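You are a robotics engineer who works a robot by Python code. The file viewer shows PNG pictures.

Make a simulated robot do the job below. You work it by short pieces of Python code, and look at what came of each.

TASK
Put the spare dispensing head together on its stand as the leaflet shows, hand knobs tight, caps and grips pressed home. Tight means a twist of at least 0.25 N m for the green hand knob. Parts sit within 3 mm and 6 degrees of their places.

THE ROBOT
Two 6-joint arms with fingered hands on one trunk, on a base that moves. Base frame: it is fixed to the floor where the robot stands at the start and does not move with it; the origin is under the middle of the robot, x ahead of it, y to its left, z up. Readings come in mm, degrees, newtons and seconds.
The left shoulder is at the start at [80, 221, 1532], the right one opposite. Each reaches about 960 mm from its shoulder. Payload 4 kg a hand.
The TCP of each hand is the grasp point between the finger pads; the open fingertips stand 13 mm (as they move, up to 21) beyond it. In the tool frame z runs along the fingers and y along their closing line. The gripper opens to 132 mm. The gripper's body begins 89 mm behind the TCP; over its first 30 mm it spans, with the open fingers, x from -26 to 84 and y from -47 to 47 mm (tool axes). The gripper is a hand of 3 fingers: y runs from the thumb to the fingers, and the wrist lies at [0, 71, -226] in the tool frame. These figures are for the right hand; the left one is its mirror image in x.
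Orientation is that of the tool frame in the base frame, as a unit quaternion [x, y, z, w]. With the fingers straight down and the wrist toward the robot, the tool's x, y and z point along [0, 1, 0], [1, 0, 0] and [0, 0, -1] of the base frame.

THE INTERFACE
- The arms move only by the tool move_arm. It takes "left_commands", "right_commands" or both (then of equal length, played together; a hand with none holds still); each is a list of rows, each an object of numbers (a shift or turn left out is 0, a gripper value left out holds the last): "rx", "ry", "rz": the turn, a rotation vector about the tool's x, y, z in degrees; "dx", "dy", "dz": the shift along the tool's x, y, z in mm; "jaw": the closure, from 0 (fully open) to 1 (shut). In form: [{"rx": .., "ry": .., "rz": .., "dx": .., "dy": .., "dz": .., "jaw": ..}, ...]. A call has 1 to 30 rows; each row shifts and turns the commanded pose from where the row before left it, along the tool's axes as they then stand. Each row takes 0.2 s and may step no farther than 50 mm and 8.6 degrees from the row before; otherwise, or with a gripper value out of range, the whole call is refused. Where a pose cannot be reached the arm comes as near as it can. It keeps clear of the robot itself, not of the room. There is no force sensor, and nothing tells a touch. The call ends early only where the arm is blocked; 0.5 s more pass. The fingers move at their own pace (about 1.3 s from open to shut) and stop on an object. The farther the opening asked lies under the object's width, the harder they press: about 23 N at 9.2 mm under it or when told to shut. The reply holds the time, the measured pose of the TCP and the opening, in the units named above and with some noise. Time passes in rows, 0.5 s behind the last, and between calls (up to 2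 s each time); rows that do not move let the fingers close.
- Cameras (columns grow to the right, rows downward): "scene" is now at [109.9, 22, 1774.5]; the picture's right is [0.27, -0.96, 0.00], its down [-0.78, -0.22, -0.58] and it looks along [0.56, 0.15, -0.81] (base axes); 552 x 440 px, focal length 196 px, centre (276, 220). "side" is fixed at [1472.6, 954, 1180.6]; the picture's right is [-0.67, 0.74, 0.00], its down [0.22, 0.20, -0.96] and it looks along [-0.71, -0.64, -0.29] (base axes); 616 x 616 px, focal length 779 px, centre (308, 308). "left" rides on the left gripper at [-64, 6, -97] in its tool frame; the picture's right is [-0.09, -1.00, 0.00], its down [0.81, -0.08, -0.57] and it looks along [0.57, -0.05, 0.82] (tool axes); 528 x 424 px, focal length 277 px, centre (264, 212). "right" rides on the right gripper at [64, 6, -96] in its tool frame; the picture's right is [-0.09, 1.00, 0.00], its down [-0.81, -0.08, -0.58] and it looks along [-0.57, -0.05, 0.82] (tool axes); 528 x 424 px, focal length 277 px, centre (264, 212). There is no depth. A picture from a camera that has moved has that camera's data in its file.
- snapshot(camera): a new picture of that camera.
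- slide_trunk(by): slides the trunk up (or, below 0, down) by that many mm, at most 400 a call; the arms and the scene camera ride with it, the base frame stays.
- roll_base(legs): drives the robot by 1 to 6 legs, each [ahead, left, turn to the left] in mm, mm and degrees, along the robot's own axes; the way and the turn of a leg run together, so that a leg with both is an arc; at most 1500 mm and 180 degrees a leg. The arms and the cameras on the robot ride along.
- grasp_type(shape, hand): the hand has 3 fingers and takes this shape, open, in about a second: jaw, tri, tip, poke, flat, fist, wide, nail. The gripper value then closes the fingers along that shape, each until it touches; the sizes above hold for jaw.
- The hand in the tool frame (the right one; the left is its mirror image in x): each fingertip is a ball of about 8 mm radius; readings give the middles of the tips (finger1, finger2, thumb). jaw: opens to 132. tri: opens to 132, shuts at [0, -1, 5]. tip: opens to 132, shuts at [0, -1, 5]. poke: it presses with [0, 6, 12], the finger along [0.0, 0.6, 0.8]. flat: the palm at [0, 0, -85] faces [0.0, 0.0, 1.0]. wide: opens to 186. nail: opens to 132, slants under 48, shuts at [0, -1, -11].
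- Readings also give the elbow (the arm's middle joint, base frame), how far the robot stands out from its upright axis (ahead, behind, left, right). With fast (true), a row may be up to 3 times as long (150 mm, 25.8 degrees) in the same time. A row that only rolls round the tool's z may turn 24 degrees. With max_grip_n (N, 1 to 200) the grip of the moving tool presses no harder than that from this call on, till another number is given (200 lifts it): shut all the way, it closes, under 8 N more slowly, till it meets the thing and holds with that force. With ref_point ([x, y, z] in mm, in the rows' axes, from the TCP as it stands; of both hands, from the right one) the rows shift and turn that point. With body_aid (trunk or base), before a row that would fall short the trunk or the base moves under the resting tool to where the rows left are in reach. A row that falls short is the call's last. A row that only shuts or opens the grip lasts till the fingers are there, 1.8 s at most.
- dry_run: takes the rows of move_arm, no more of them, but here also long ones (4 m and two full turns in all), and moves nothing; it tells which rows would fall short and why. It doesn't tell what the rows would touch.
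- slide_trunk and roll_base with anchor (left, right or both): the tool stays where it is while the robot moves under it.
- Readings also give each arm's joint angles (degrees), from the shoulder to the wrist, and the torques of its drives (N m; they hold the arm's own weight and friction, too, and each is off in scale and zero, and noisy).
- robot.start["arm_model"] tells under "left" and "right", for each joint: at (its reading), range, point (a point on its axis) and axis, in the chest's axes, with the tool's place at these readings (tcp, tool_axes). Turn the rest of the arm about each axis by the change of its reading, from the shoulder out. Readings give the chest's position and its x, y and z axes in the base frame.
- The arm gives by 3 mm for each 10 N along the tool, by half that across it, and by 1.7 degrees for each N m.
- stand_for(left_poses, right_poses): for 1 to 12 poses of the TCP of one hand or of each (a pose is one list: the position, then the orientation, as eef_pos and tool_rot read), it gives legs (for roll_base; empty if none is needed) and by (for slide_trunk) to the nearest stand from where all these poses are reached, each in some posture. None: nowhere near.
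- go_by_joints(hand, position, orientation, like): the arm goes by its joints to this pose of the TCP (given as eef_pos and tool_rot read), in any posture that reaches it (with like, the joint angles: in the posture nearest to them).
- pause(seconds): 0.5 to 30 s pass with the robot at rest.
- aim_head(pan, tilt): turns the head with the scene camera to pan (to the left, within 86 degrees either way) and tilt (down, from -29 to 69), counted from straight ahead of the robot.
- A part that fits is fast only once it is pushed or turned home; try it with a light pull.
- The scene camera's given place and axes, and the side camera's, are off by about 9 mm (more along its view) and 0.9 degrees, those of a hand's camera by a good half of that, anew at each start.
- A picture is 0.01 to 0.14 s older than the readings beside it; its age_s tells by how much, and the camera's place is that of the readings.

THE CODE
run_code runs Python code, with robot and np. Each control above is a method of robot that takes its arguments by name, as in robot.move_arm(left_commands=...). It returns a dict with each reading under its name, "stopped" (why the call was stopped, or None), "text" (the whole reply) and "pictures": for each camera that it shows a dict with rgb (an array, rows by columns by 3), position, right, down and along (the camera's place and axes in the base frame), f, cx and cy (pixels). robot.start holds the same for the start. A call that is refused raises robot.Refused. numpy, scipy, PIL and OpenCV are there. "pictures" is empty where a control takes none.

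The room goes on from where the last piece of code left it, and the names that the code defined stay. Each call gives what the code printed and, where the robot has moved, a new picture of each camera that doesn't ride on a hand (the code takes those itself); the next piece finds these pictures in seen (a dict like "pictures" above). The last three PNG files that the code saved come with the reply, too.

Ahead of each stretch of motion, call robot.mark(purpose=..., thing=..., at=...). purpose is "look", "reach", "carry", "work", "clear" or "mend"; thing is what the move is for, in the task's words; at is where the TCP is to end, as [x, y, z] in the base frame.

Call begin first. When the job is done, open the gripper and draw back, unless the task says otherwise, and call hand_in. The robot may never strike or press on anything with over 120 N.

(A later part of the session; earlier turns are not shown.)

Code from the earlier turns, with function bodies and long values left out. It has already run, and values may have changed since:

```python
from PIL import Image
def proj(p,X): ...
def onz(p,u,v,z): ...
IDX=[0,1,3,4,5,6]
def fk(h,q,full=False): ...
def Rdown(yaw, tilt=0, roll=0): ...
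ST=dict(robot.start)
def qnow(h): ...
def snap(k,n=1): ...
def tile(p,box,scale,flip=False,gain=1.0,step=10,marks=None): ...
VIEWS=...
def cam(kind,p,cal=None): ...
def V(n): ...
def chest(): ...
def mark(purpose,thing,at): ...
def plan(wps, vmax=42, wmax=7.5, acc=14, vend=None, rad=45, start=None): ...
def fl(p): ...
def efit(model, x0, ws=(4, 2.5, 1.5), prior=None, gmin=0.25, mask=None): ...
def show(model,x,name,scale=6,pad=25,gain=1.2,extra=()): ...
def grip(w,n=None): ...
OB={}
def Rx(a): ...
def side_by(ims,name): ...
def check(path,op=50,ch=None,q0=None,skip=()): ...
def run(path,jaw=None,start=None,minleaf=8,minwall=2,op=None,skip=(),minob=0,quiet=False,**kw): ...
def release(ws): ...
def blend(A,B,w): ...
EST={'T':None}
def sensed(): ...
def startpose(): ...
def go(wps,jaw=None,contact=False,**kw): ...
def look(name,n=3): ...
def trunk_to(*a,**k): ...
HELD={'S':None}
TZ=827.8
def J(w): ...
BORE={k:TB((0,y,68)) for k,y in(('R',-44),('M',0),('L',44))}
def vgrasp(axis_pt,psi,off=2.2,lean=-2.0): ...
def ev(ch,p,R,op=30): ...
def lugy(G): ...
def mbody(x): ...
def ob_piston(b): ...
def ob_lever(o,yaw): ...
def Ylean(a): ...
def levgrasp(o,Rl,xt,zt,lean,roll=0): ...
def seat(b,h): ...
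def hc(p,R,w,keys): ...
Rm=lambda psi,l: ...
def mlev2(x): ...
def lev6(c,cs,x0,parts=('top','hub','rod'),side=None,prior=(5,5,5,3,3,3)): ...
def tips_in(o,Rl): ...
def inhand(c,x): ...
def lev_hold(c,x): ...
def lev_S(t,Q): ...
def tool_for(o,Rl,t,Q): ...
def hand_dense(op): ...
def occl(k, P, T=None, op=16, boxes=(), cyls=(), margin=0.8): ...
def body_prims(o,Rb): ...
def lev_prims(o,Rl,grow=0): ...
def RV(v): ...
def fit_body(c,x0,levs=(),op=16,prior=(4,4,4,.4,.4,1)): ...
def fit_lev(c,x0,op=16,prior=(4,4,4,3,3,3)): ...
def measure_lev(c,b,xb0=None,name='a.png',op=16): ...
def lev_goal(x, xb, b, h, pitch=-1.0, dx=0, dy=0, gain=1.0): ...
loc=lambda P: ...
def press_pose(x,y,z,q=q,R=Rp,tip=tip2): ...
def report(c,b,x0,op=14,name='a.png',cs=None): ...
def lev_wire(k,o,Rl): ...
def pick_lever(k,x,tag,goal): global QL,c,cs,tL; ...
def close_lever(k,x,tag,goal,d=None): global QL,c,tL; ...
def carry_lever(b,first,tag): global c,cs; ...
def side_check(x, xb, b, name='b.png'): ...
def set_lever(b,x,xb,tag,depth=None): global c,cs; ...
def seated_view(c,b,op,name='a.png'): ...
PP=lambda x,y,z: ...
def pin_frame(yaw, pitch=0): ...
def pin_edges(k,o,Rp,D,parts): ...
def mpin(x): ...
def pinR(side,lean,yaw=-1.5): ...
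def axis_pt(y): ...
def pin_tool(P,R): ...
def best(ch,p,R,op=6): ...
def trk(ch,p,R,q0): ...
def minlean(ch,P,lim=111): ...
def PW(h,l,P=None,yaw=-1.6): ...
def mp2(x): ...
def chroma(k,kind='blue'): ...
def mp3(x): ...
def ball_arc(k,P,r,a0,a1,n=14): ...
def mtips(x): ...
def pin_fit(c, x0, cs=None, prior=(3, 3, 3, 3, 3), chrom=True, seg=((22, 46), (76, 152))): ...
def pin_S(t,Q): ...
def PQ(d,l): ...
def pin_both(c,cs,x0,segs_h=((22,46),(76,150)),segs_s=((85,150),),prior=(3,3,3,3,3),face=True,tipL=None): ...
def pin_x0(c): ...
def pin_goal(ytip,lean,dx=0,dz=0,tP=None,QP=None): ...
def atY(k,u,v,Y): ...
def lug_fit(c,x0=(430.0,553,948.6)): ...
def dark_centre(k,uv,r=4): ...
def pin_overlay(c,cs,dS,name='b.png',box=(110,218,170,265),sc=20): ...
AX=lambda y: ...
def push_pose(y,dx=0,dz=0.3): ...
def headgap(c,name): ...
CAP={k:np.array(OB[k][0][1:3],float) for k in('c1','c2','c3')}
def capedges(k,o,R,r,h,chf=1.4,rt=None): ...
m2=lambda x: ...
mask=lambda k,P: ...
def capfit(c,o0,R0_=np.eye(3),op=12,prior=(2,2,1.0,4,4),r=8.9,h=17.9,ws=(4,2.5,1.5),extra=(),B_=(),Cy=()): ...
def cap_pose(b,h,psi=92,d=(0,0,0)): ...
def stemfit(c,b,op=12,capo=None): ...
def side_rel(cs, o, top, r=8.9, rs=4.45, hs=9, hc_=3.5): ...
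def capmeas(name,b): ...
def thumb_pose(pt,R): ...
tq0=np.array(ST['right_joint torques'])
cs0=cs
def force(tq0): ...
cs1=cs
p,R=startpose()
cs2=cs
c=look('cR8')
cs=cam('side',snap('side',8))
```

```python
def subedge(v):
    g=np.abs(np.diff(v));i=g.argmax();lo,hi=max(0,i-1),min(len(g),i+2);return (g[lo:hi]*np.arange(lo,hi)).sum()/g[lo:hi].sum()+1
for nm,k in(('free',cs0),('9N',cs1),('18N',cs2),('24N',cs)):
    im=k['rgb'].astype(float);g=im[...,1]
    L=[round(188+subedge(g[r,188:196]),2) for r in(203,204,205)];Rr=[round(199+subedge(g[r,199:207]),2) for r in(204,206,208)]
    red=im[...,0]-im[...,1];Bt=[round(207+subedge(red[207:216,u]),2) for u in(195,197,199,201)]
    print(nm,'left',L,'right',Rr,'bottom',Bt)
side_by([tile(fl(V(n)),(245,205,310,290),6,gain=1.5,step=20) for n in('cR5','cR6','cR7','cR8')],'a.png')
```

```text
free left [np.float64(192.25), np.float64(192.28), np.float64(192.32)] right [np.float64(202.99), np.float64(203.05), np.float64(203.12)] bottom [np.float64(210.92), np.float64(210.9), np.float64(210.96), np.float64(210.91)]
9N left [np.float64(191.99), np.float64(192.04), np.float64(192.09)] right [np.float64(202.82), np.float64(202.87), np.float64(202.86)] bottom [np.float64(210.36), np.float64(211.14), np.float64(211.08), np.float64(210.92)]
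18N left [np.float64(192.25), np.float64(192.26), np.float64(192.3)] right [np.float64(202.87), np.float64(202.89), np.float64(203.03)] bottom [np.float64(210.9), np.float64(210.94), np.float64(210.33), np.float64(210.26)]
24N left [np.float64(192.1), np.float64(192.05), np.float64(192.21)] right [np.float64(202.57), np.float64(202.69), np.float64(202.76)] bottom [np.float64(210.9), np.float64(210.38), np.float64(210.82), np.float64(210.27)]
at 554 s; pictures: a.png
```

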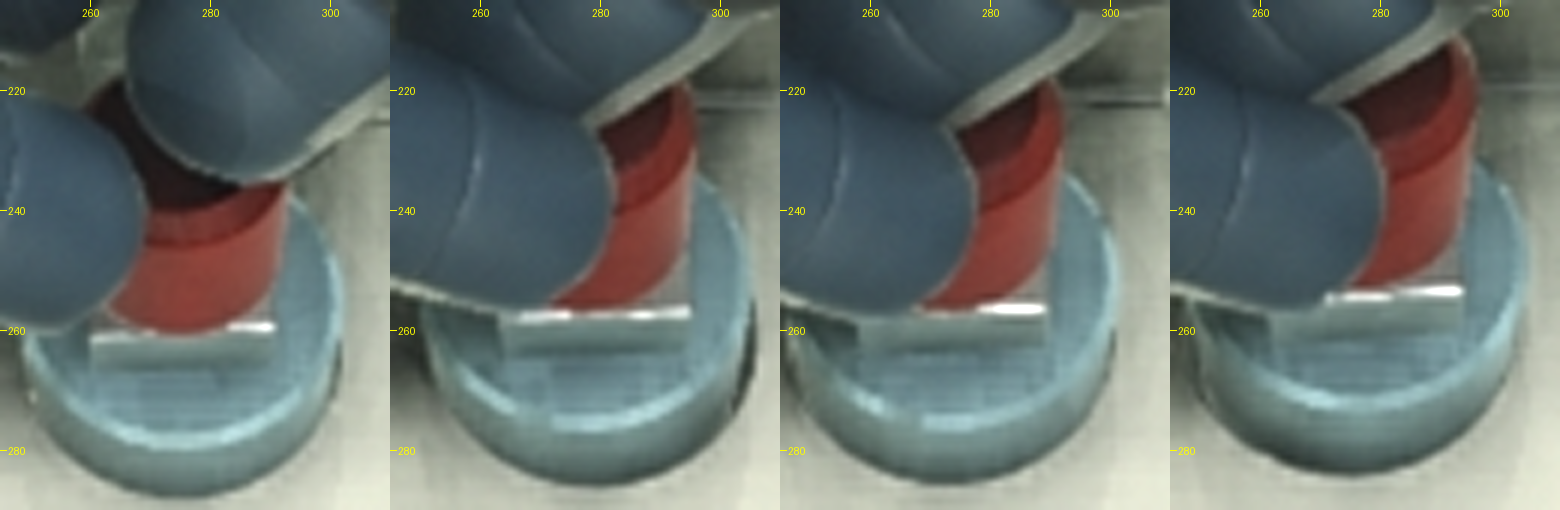

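```python
p,R=startpose();print(p)
ocap=np.array([429.3,509.8,969.4]);pgr=ocap-R@np.array([0,1.9,16.0]);print(pgr)
mark('work','red cap',pgr)
pu=np.array([429.3,510.5,1002.0])
path=[(p+[0,0,9],R),(p+[0,0,18],R),(pu,R),(np.r_[pgr[:2],1001],R),(np.r_[pgr[:2],994],R),(pgr,R)]
r=run(path,[1.0,1.0,J(21),J(21),J(21),J(21)],start=(p,R),op=21,minob=-35,max_grip_n=5);EST['T']=(pgr,R);print(sensed()[0]-pgr)
c=look('cR9');cs=cam('side',snap('side',5))
side_by([tile(fl(c),(200,170,320,300),6,gain=1.3,step=20),tile(cs,(170,175,225,235),13,gain=1.3)],'a.png')
```

```text
[429.3 511.3 979. ]
[429.3 507.4 985.3]
{'n': 6, 'err': 0.0, 'margin': 12, 'wall': 29, 'leaf': 73, 'q': array([  95.,   37.,   56.,  -36.,  -79., -109.]), 'near': {'body': 10.4, 'pR': 3.6, 'pM': 3.6, 'lvR': 7.1, 'lvM': 11.6}}
tcp [430.1 507.5 985.2] yaw/tilt/roll [91.9  0.2  1.9] w 21.7 tips [[12.4, 18.4, 5.4], [-12.3, 18.2, 4.2], [-0.4, -20.0, 3.2]] err [ 0.8  0.2 -0.1] [ 0.  -0.1 -0. ]
[ 0.4 -0.7 -0.3]
at 556 s; pictures: scene, side, a.png
```

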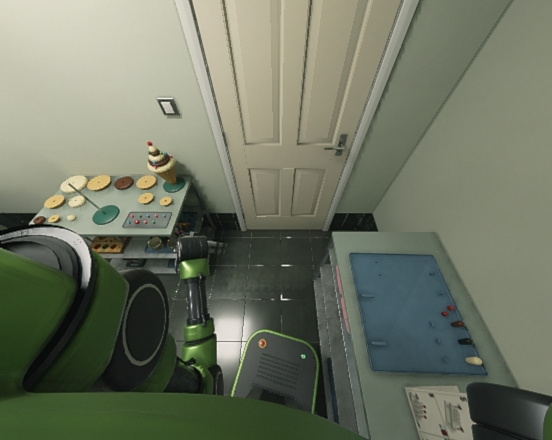

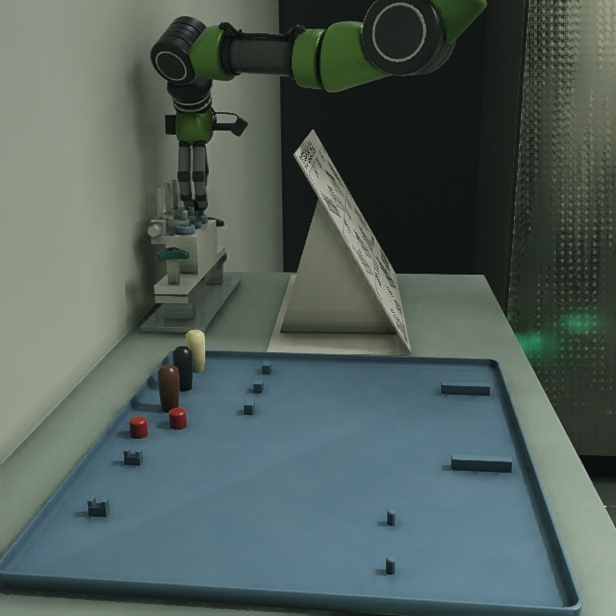

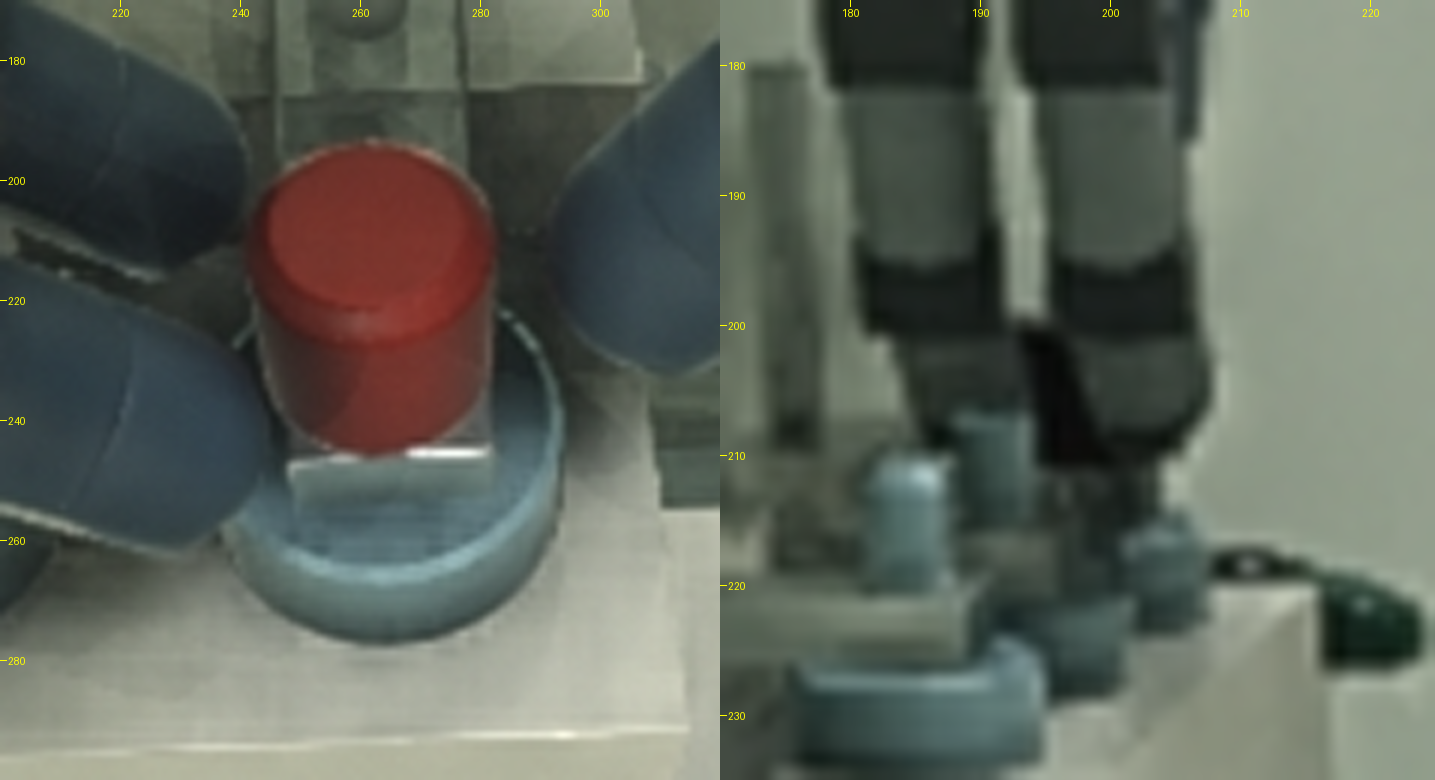

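```python
p,R=startpose();cs3=cs
grip(8.5,5);tq0=np.array(ST['right_joint torques'])
r=go([(p+[-0.3,0,4.5],R)],vmax=3,op=13,contact=True,minob=-35)
print('force on hand',force(tq0))
c=look('cR10');cs=cam('side',snap('side',8))
side_by([tile(fl(c),(200,170,320,300),5,gain=1.3,step=20)]+[tile(k,(180,190,215,230),14,gain=1.3) for k in(cs3,cs)],'a.png')
```

```text
grip: tcp [430.2 506.9 984.1] yaw/tilt/roll [91.9  0.2  1.9] w 11.5 tips [[12.1, 13.3, 4.9], [-12.2, 12.3, 5.7], [-0.2, -11.8, 4.3]] None
{'n': 2, 'err': 0.0, 'margin': 12, 'wall': 29, 'leaf': 70, 'q': array([  95.,   36.,   59.,  -36.,  -81., -110.]), 'near': {'body': 11.6, 'pR': 3.4, 'pM': 6.4, 'lvR': 7.3}}
tcp [429.8 507.8 985.7] yaw/tilt/roll [92.   0.1  2. ] w 11.0 tips [[12.1, 13.3, 4.9], [-12.2, 12.3, 5.7], [-0.2, -11.8, 4.3]] err [ 0.7  0.4 -4.1] [ 0.1 -0.1  0.1]
sensed - aim [ 0.6  0.2 -3.3]
force on hand [ 1.2 -0.8 -3.8]
at 558 s; pictures: scene, side, a.png
```

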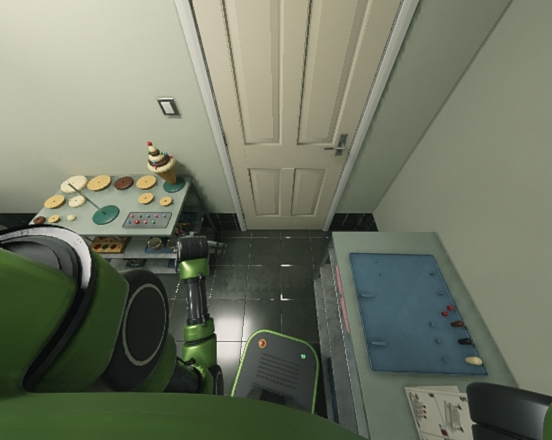

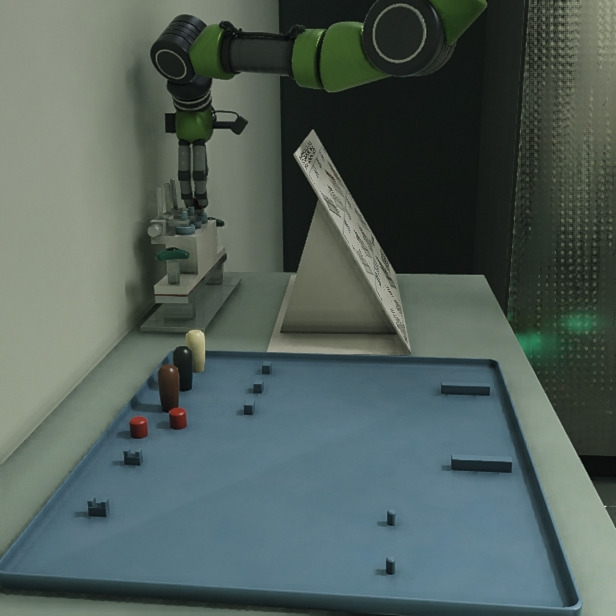

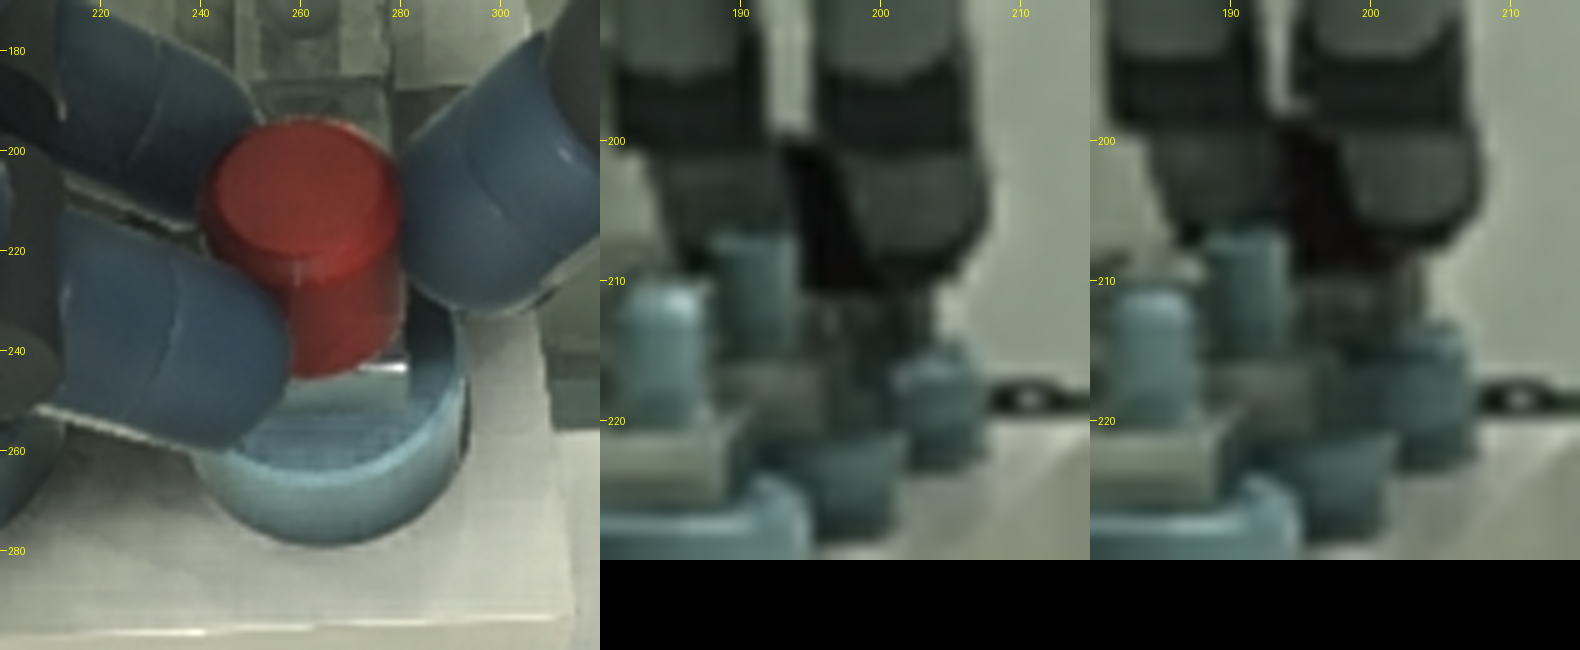

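```python
p,R=startpose()
r=go([(p+[0,0,-6.5],R)],vmax=4,op=13,contact=True,minob=-35);print('force on hand',force(tq0))
mark('clear','red cap',p+[0,0,25])
release([21]);EST['T']=blend(startpose(),sensed(),0.6)
c=look('cR11');cs=cam('side',snap('side',8))
side_by([tile(fl(V(n)),(225,185,305,290),5,gain=1.3,step=20) for n in('cR9','cR11')]+[tile(k,(185,195,215,230),13,gain=1.3) for k in(cs3,cs)],'a.png')
```

```text
{'n': 2, 'err': 0.0, 'margin': 12, 'wall': 29, 'leaf': 68, 'q': array([  95.,   36.,   58.,  -36.,  -80., -110.]), 'near': {'body': 9.3, 'pR': 3.4, 'pM': 3.9, 'lvR': 3.4, 'lvM': 11.3}}
tcp [429.2 506.1 983. ] yaw/tilt/roll [92.   0.2  1.9] w 11.7 tips [[11.8, 12.0, 5.2], [-12.2, 12.3, 5.7], [0.2, -13.4, 2.1]] err [ 0.2 -1.3 -0.3] [ 0.  -0.1  0.1]
sensed - aim [ 0.1 -0.8  0.3]
force on hand [-0.2  0.   3. ]
open: tcp [429.2 507.4 982.9] yaw/tilt/roll [92.   0.2  1.9] w 20.9 tips [[12.4, 17.5, 5.1], [-11.5, 17.6, 4.9], [0.8, -19.2, 3.7]]
at 560 s; pictures: scene, side, a.png
```

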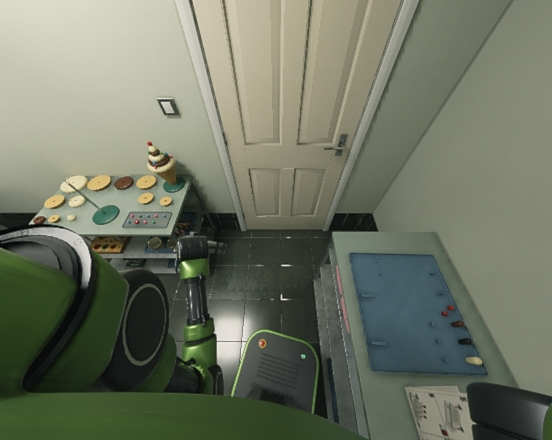

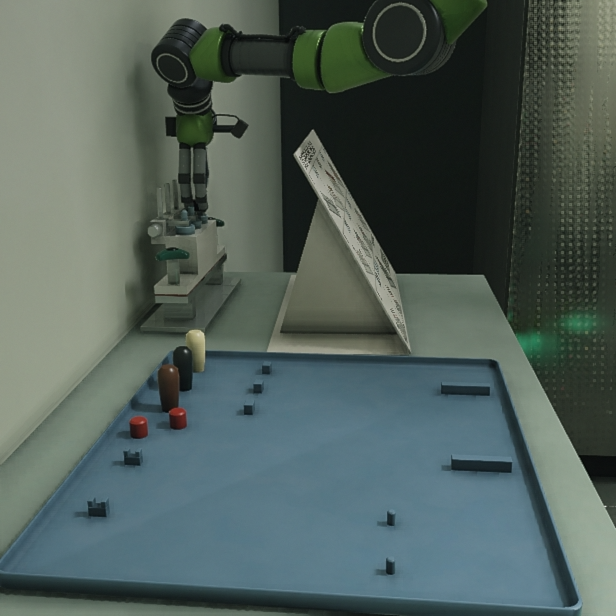

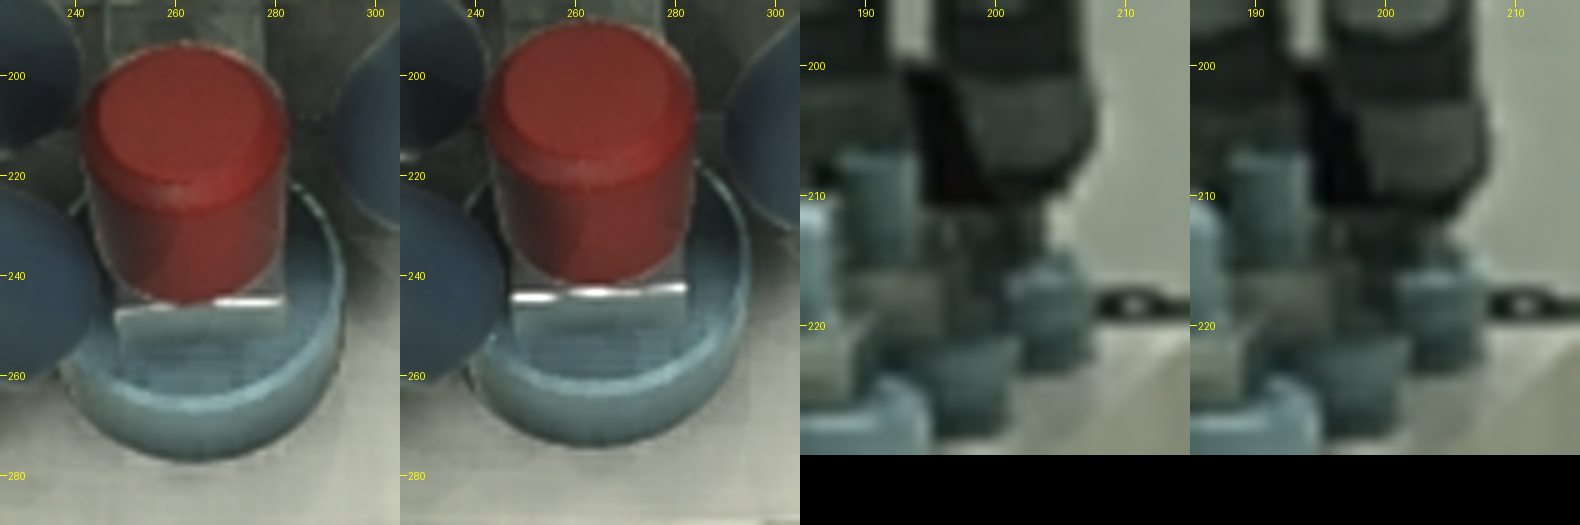

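```python
OB['pR'].append(('c',*BORE['R'][:2],8.9,968.5,987.2))
ch2=(chest()[0]-[0,0,45],chest()[1])
for psi in(54,60,66,72,78,150,160):print(psi,ev(ch2,*vgrasp([*CAP['c2'],839],psi)),hc(*vgrasp([*CAP['c2'],839],psi),24,['gBr','rim']))
for psi in(100,104,108,112,116):print(psi,ev(ch2,*vgrasp([*CAP['c1'],839],psi)),hc(*vgrasp([*CAP['c1'],839.5],psi),21,['rim']),hc(*vgrasp([*CAP['c1'],839.5],psi),12,['rim'])[0],hc(*vgrasp([*CAP['c1'],839.5],psi),22,['gBr','c2','cradles'])[:2])
p,R=startpose();pg,Rg=vgrasp([*CAP['c1'],839.5],108)
wps=[(p+[0,0,36],R),(np.array([418,700,1020.]),Ylean(2)@Rdown(96)@Rx(-2)),(np.array([392,960,960.]),Rdown(106)@Rx(-2)),(pg+[0,0,26+45],Rg)]
st=startpose();path=plan(wps,start=st,rad=16);print(len(path),check(path,22),check.tr[:,7].round())
```

```text
54 m 7 l99 j 41 (np.float64(17.5), 'rim', 104, 181)
60 m 8 l99 j 40 (np.float64(16.8), 'gBr', 107, 179)
66 m 9 l99 j 39 (np.float64(13.7), 'gBr', 110, 179)
72 m10 l99 j 37 (np.float64(9.9), 'gBr', 114, 178)
78 m11 l99 j 36 (np.float64(6.1), 'gBr', 117, 179)
150 m44 l99 j 20 (np.float64(5.5), 'gBr', 103, 169)
160 m49 l99 j 19 (np.float64(11.8), 'gBr', 99, 168)
100 m20 l99 j 46 (np.float64(1.8), 'rim', 79, 224) 0.9 (np.float64(5.4), 'gBr')
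104 m25 l99 j 43 (np.float64(2.9), 'rim', 78, 227) 1.8 (np.float64(9.2), 'gBr')
108 m28 l99 j 41 (np.float64(1.8), 'rim', 77, 227) 2.7 (np.float64(10.7), 'cradles')
112 m31 l99 j 40 (np.float64(0.6), 'rim', 77, 223) 2.3 (np.float64(10.6), 'cradles')
116 m32 l99 j 38 (np.float64(-0.5), 'rim', 77, 220) 1.4 (np.float64(10.8), 'cradles')
16 {'n': 16, 'err': 0.0, 'margin': 12, 'wall': 29, 'leaf': 64, 'q': array([ 42.,  38.,  42., -37., -91., -72.]), 'near': {'pR': 4.4, 'lvM': 11.9}} [12. 13. 16. 20. 22. 19. 17. 17. 16. 15. 15. 15. 16. 19. 22. 24.]
at 560 s; pictures: none, as the robot has not moved
```

```python
mark('reach','red cap',pg)
r=go(wps,rad=16,op=22,jaw=J(22))
z0=ST['chest position'][2];print(z0,chest()[0])
trunk_to(z0-45)
c=look('c1h');cs=cam('side',snap('side',4))
m=lambda x:capedges(c,[x[0],x[1],TZ],np.eye(3),8.75,17.6,1.8)
x=efit(m,CAP['c1'],ws=(8,5,3,1.5),prior=[5,5]);print(x,efit.info)
show(m,x,'a.png',scale=5,pad=70)
```

```text
{'n': 16, 'err': 0.0, 'margin': 12, 'wall': 29, 'leaf': 64, 'q': array([ 42.,  38.,  42., -37., -91., -72.]), 'near': {'pR': 4.4, 'lvM': 11.9}}
tcp [ 385.5 1034.1  915.5] yaw/tilt/roll [107.9  -0.9   1.9] w 22.3 tips [[12.1, 18.9, 4.5], [-12.1, 19.5, 4.8], [1.0, -20.4, 3.7]] err [-0.   1.2  0.5] [-0.   0.3 -0.1]
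sensed - aim [-0.4  0.7  0.6]
1509.6 [-365.3  755.8 1509.6]
trunk 1464.6 None tcp [ 384.3 1034.9  870.6] yaw/tilt/roll [107.9  -0.9   1.9] w 22.3 tips [[12.1, 18.9, 4.5], [-12.1, 19.5, 4.8], [1.0, -20.4, 3.7]]
[ 384.4 1034.6] n 52/52 med 0.23
at 565 s; pictures: scene, side, a.png
```

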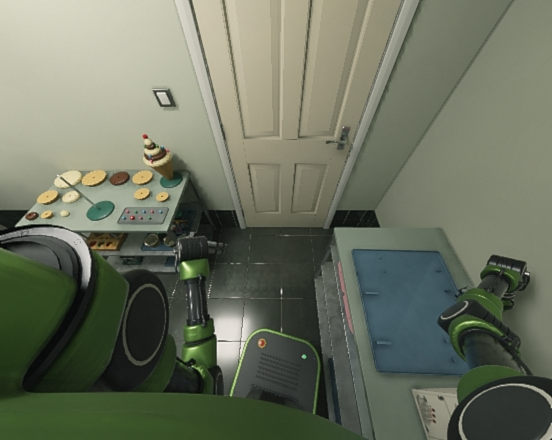

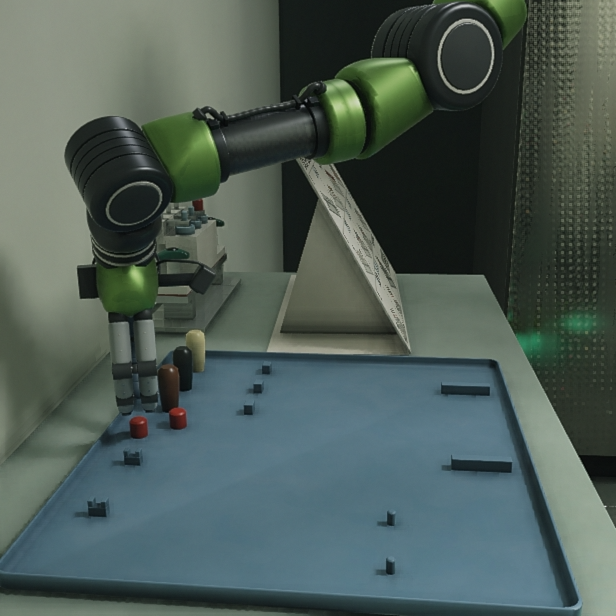

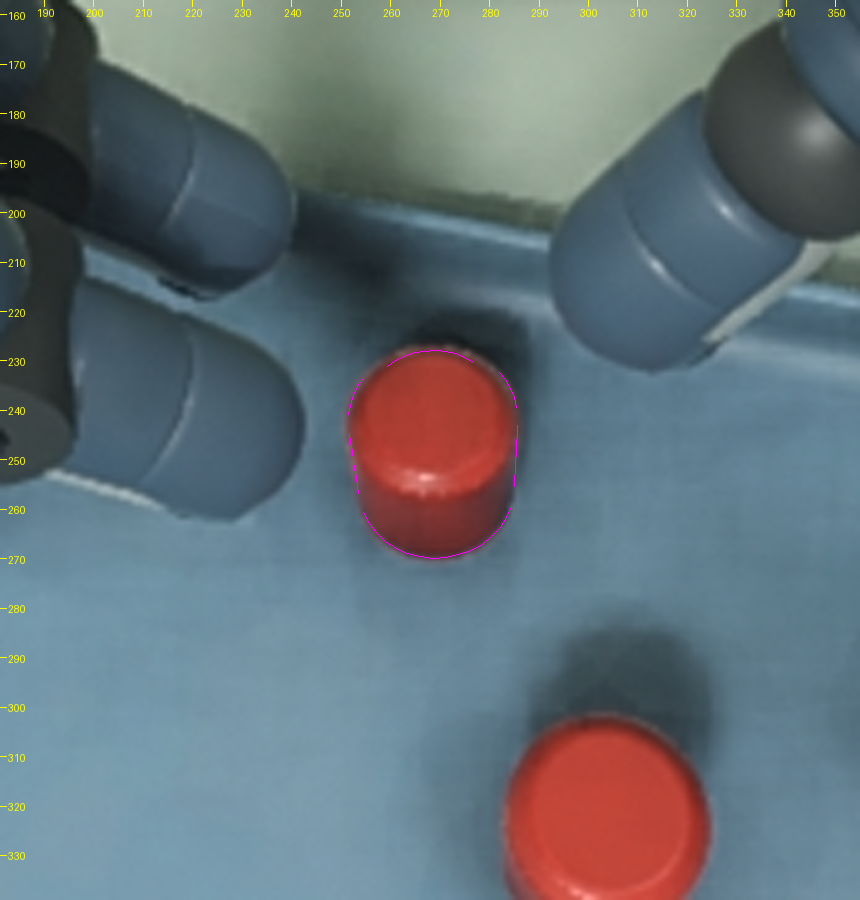

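```python
CAP['c1']=x.copy();k=fl(c)
print('rim foot',onz(k,270,214.5,TZ),onz(k,350,226.5,TZ))
for z in(834,836,838,840):print(z,'rim top',onz(k,270,203.5,z),onz(k,350,218,z))
m=lambda x:capedges(c,[x[0],x[1],TZ],np.eye(3),8.75,17.6,1.8)
x2=efit(m,CAP['c2'],ws=(8,5,3,1.5),prior=[5,5]);print(x2,efit.info);CAP['c2']=x2
Image.fromarray(k['rgb']).resize((1056,848),Image.BICUBIC).save('a.png')
```

```text
rim foot [ 411.2 1039.8  827.8] [412.  991.9 827.8]
834 rim top [ 415.  1040.4  834. ] [413.6 993.3 834. ]
836 rim top [ 413.5 1040.1  836. ] [412.2 993.6 836. ]
838 rim top [ 412.1 1039.7  838. ] [410.8 994.  838. ]
840 rim top [ 410.7 1039.4  840. ] [409.4 994.4 840. ]
[ 349.2 1011.6] n 52/52 med 0.21
at 565 s; pictures: a.png
```

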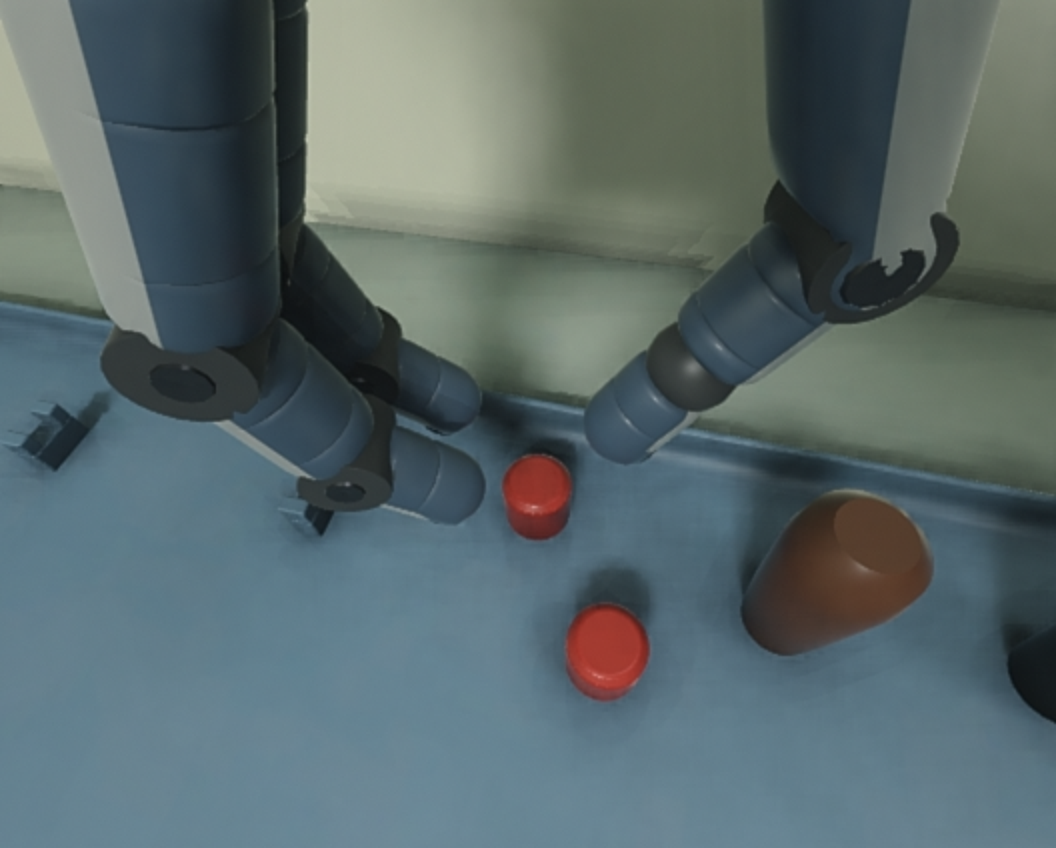

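```python
OB['rim'][2]=('b',411,1050,2,235,-1,820,838);VIEWS['c1hs']=('side',snap('side',4))
pg,Rg=vgrasp([*CAP['c1'],838.6],106)
r=go([(pg,Rg)],vmax=14,op=22,skip=('c1',))
def cap_in_hand(name,xy):
    c=look(name);m=lambda x:capedges(c,[x[0],x[1],x[2]],np.eye(3),8.8,17.7,1.8)
    mask=lambda k,P:occl(k,P,c['tool'],22,[],[])
    x=efit(m,[*xy,TZ],ws=(4,2.5,1.5),prior=[3,3,0.3],mask=mask);p,R=startpose();t=R.T@(x-p);print(x,efit.info,'bottom in tool',t)
    show(m,x,'a.png',scale=6,pad=30);return t
t=cap_in_hand('c1g',CAP['c1'])
if abs(t[0])<1.3 and abs(t[1]-1.8)<1.5:
    grip(7.5,8)
    p,R=startpose();mark('carry','red cap',BORE['M']+[0,0,54])
    r=go([(p+[0,0,16],R)],vmax=10,acc=6,op=13,skip=('c1',))
    c=look('c1l');side_by([tile(fl(V(n)),(215,170,310,270),6,gain=1.3) for n in('c3l','c1l')],'b.png')
```

```text
{'n': 3, 'err': 0.0, 'margin': 25, 'wall': 78, 'leaf': 164, 'q': array([ 42.,  42.,  31., -36., -86., -66.]), 'near': {'floor': 2.0, 'gBr': 10.4, 'rim': 8.6, 'cradles': 11.1}}
tcp [ 385.9 1031.3  842.8] yaw/tilt/roll [106.2  -0.6   2.3] w 22.3 tips [[12.1, 18.9, 4.5], [-12.1, 19.5, 4.8], [1.0, -20.4, 3.7]] err [ 0.9 -1.  -0.3] [ 0.3 -0.   0.2]
sensed - aim [ 0.5 -1.2 -0.3]
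[ 383.9 1034.8  827.6] n 49/52 med 0.18 bottom in tool [ 0.6  2.9 15.4]
grip: tcp [ 385.5 1031.4  842.6] yaw/tilt/roll [106.2  -0.6   2.3] w 12.9 tips [[12.2, 12.0, 4.9], [-12.1, 13.2, 4.9], [0.0, -14.7, 3.2]] None
{'n': 3, 'err': 0.0, 'margin': 25, 'wall': 78, 'leaf': 162, 'q': array([ 43.,  39.,  39., -36., -90., -70.]), 'near': {'floor': 6.3, 'gBr': 11.1, 'rim': 9.0}}
tcp [ 384.2 1031.6  859. ] yaw/tilt/roll [106.2  -0.6   2.3] w 11.6 tips [[12.1, 11.1, 5.4], [-12.3, 12.7, 5.7], [0.0, -14.7, 3.2]] err [-1.2 -0.1  0.1] [0.2 0.  0.1]
sensed - aim [-1.  -0.1  0.3]
at 569 s; pictures: scene, side, a.png, b.png
```

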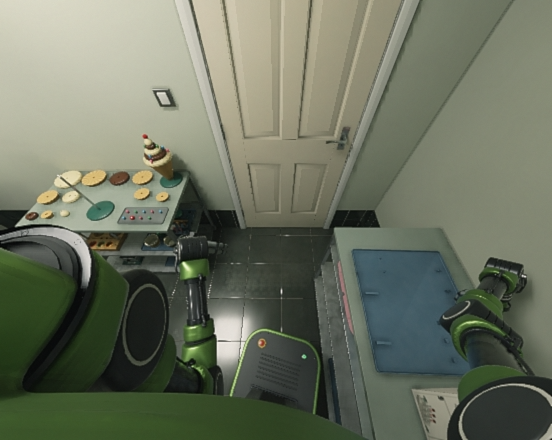

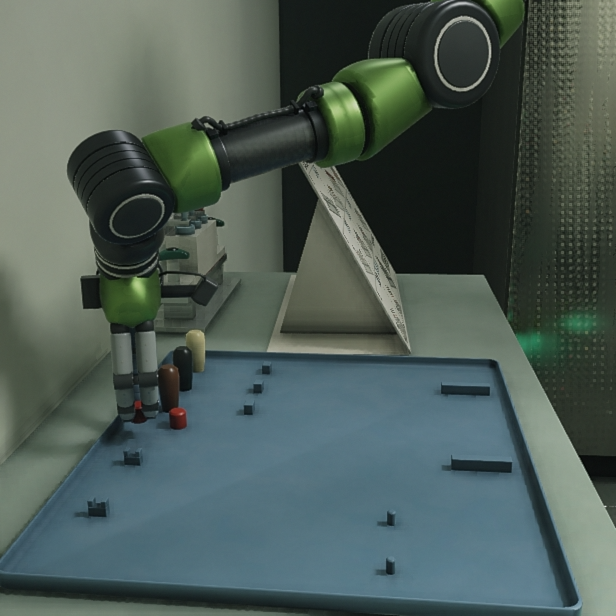

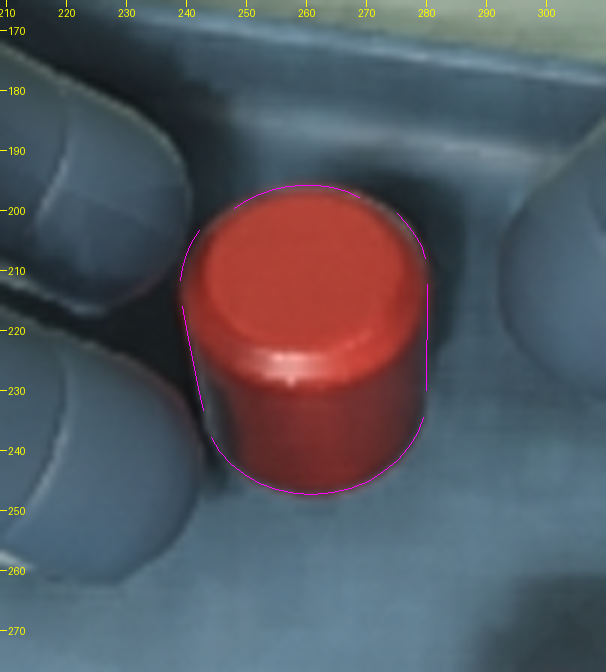

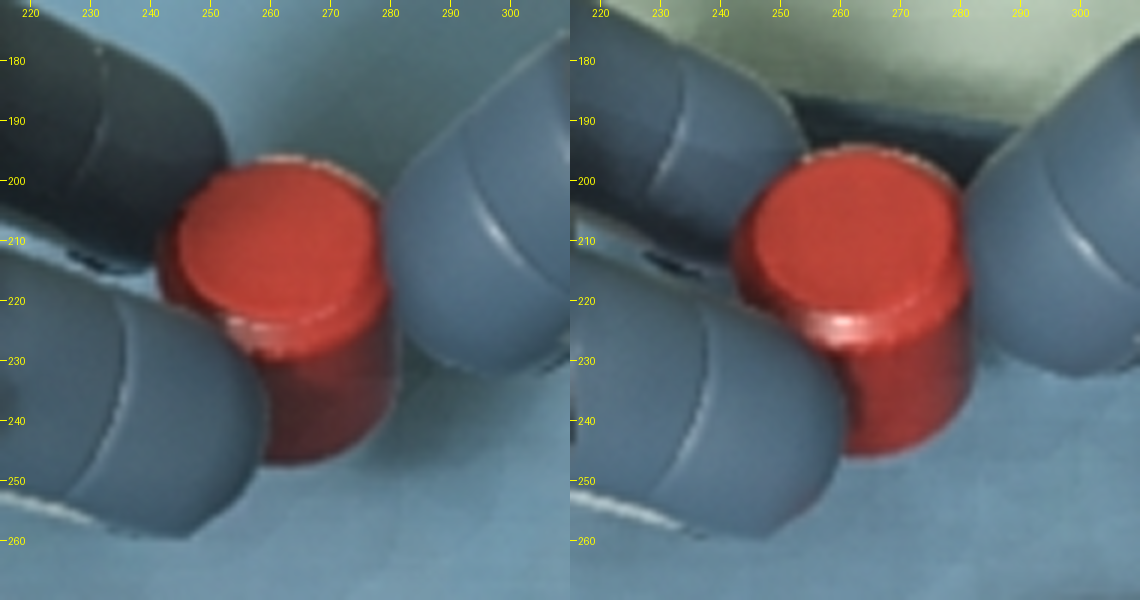

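```python
OB.pop('c1');CT=np.array([-0.2,1.0,15.8]);CR=Rg.T.copy()
HELD['S']=np.array([[0.2,1.2,6.5,9.0],[0.2,1.2,11.5,4.0]])
p,R=startpose();ph,Rh=cap_pose('M',4.5,d=(-0.3,0,0))
wps=[(p+[2,-6,58],R),(np.array([410,800,1005.]),Ylean(3)@Rdown(98)@Rx(-2)),(np.array([424,660,1018.]),Rh),(ph+[-1,18,11],Rh),(ph,Rh)]
st=startpose();path=plan(wps,start=st,vmax=42,acc=11,vend=8);c_=check(path,13);print(len(path),c_)
assert c_['margin']>=8 and min(c_['near'].values())>3
mark('carry','red cap',ph)
r=go(wps,vmax=42,acc=11,vend=8,op=13)
c,cs,o,top=capmeas('cM1','M')
```

```text
17 {'n': 17, 'err': 0.0, 'margin': 10, 'wall': 29, 'leaf': 41, 'q': array([  91.,   34.,   72.,  -36.,  -92., -114.]), 'near': {'pM': 4.8}}
{'n': 17, 'err': 0.0, 'margin': 10, 'wall': 29, 'leaf': 41, 'q': array([  91.,   34.,   72.,  -36.,  -92., -114.]), 'near': {'pM': 4.8}}
tcp [ 428.7  551.1 1005. ] yaw/tilt/roll [92.2  0.3  2. ] w 10.9 tips [[12.3, 11.9, 4.0], [-11.8, 12.8, 4.7], [-0.1, -14.4, 3.9]] err [-0.9 -0.2  1.9] [-0.  -0.4  0.1]
sensed - aim [-0.5 -0.7  1.4]
cap tilt [-0.5  4.3] n 52/64 med 0.39 tool [ 0.5  1.6 15.8]
bore [429.9 553.4 948.2] n 96/118 med 0.29
hand: cap - stem top [-1.2 -0.4  5.8]  nominal [-0.5 -1.   5.8]
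side: across -0.98 up 5.16 e [0.97, 0.22, 0.0] n 22/22 med 0.13 n 18/18 med 0.05
at 573 s; pictures: scene, side, a.png
```

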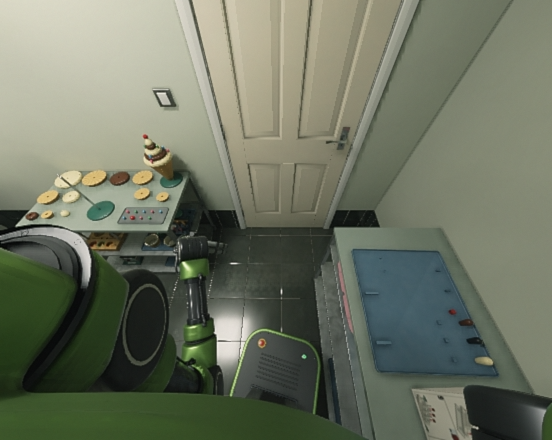

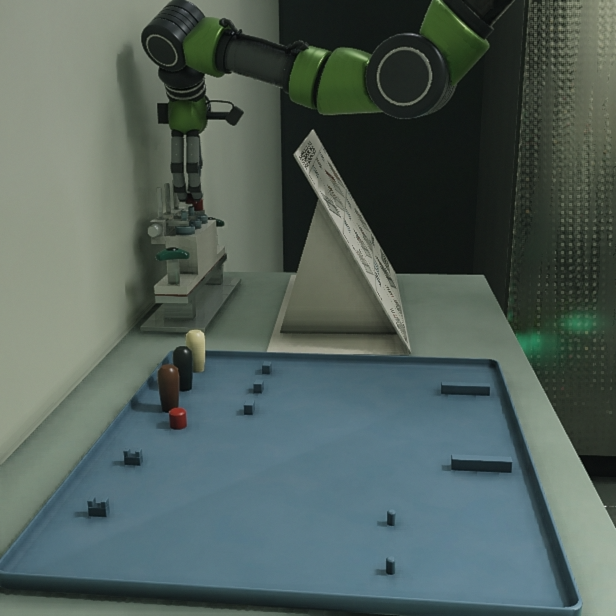

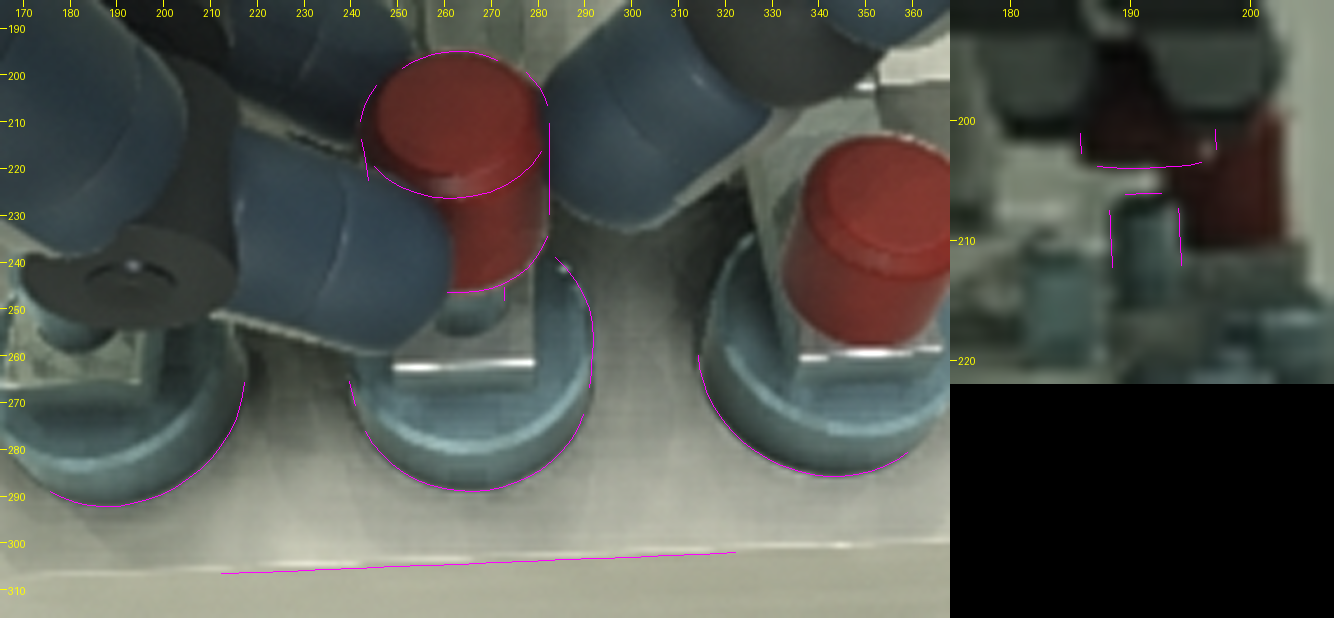

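```python
p,R=startpose();tq0=np.array(ST['right_joint torques']);d=np.array([0.8,0.75,0])
for w in(12,16,18,21):print(w,hc(p+d+[0,0,-18.6],R,w,['pR','pL','lvM','lvL','lvR']))
mark('work','red cap',p+d+[0,0,-18.6])
r=go([(p+d+[0,0,-3],R),(p+d+[0,0,-18.6],R)],vmax=5,op=13,contact=True,minob=-20,rad=1)
print('force',force(tq0))
c=look('cM2');cs=cam('side',snap('side',5))
side_by([tile(fl(c),(200,170,340,300),6,gain=1.3,step=20),tile(cs,(165,180,220,240),13,gain=1.3)],'a.png')
```

```text
12 (np.float64(0.0), 'pR', 29, 89)
16 (np.float64(-0.5), 'pR', 29, 89)
18 (np.float64(-0.7), 'pR', 29, 89)
21 (np.float64(-1.1), 'pR', 29, 89)
{'n': 4, 'err': 0.0, 'margin': 16, 'wall': 29, 'leaf': 38, 'q': array([  91.,   34.,   70.,  -36.,  -90., -112.]), 'near': {'body': 10.7, 'pR': -0.1, 'pM': -12.8, 'pL': 4.8, 'lvM': 1.1}}
tcp [430.  551.6 985.4] yaw/tilt/roll [92.2  0.3  2. ] w 10.9 tips [[12.3, 11.9, 4.0], [-11.8, 12.8, 4.7], [-0.1, -14.4, 3.9]] err [ 0.  -0.  -0.1] [-0.1 -0.1  0. ]
sensed - aim [0.2 0.1 0.9]
force [-0.1 -0.2  1. ]
at 575 s; pictures: scene, side, a.png
```

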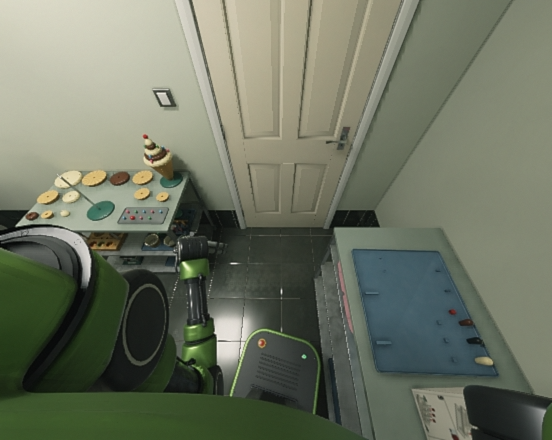

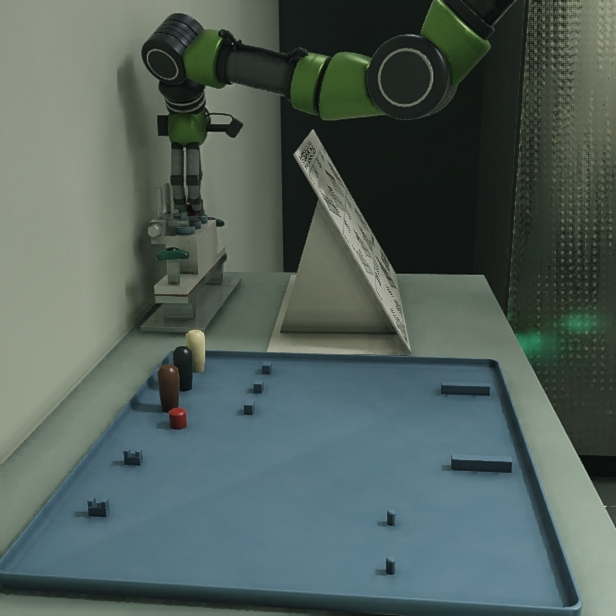

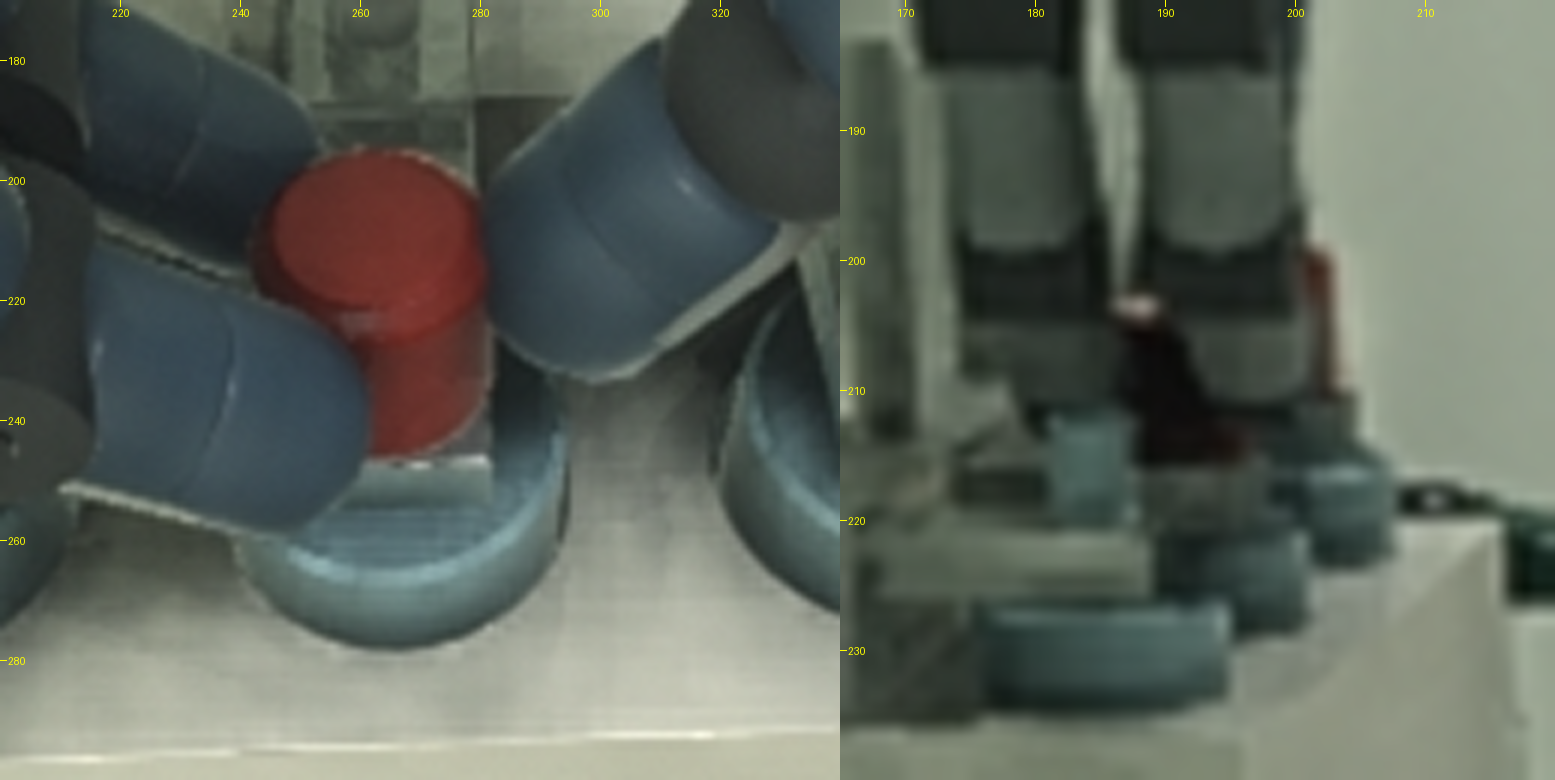

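```python
def cap_press(b,name):
    EST['T']=blend(startpose(),sensed(),0.7);HELD['S']=None
    p,R=startpose();oc=p+R@CT;print('cap bottom',oc);tq0=np.array(ST['right_joint torques'])
    zt=oc[2]+17.6;pu=np.array([oc[0],oc[1]+2.5,zt+16.5]);pe=np.array([oc[0],oc[1]+1.0,zt-8.0])
    mark('work','red cap',[*pe[:2],zt+6])
    path=[(p,R),(p+[0,0,7],R),(np.r_[p[:2]*0.5+pu[:2]*0.5,zt+15],R),(pu,R),(pu,R)]
    jw=[J(17),J(17),J(17),1.0,1.0]
    for t in np.linspace(0,1,7)[1:]:path.append((pu+(pe-pu)*np.array([t,min(1,t*1.3),t]),R));jw.append(1.0)
    r=run(path,jw,start=(p,R),op=10,minob=-35,max_grip_n=200);EST['T']=(pe,R);print('sensed-aim',sensed()[0]-pe,'force',force(tq0))
    c=look(name);cs=cam('side',snap('side',6));u,v=proj(cs,oc+[0,0,10]).astype(int)
    side_by([tile(fl(c),(200,170,340,300),6,gain=1.3,step=20),tile(cs,(u-25,v-28,u+25,v+28),13,gain=1.3)],'a.png');return tq0
tq0=cap_press('M','cM3')
```

```text
cap bottom [430.3 553.2 970.4]
{'n': 11, 'err': 0.0, 'margin': 16, 'wall': 29, 'leaf': 36, 'q': array([  90.,   33.,   69.,  -36.,  -89., -111.]), 'near': {'body': 7.9, 'pR': -0.9, 'pM': -1.1, 'pL': 1.5, 'lvM': -0.8, 'lvL': 7.4}}
tcp [430.3 556.  997.4] yaw/tilt/roll [92.4  1.1  1.7] w 0.2 tips [[12.1, 0.5, 3.2], [-11.9, -0.3, 3.5], [0.4, -2.5, 1.5]] err [-0.   1.8 17.4] [-0.3 -0.9  0.3]
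sensed-aim [ 0.6  1.7 17.4] force [-0.4  6.  30.1]
at 578 s; pictures: scene, side, a.png
```

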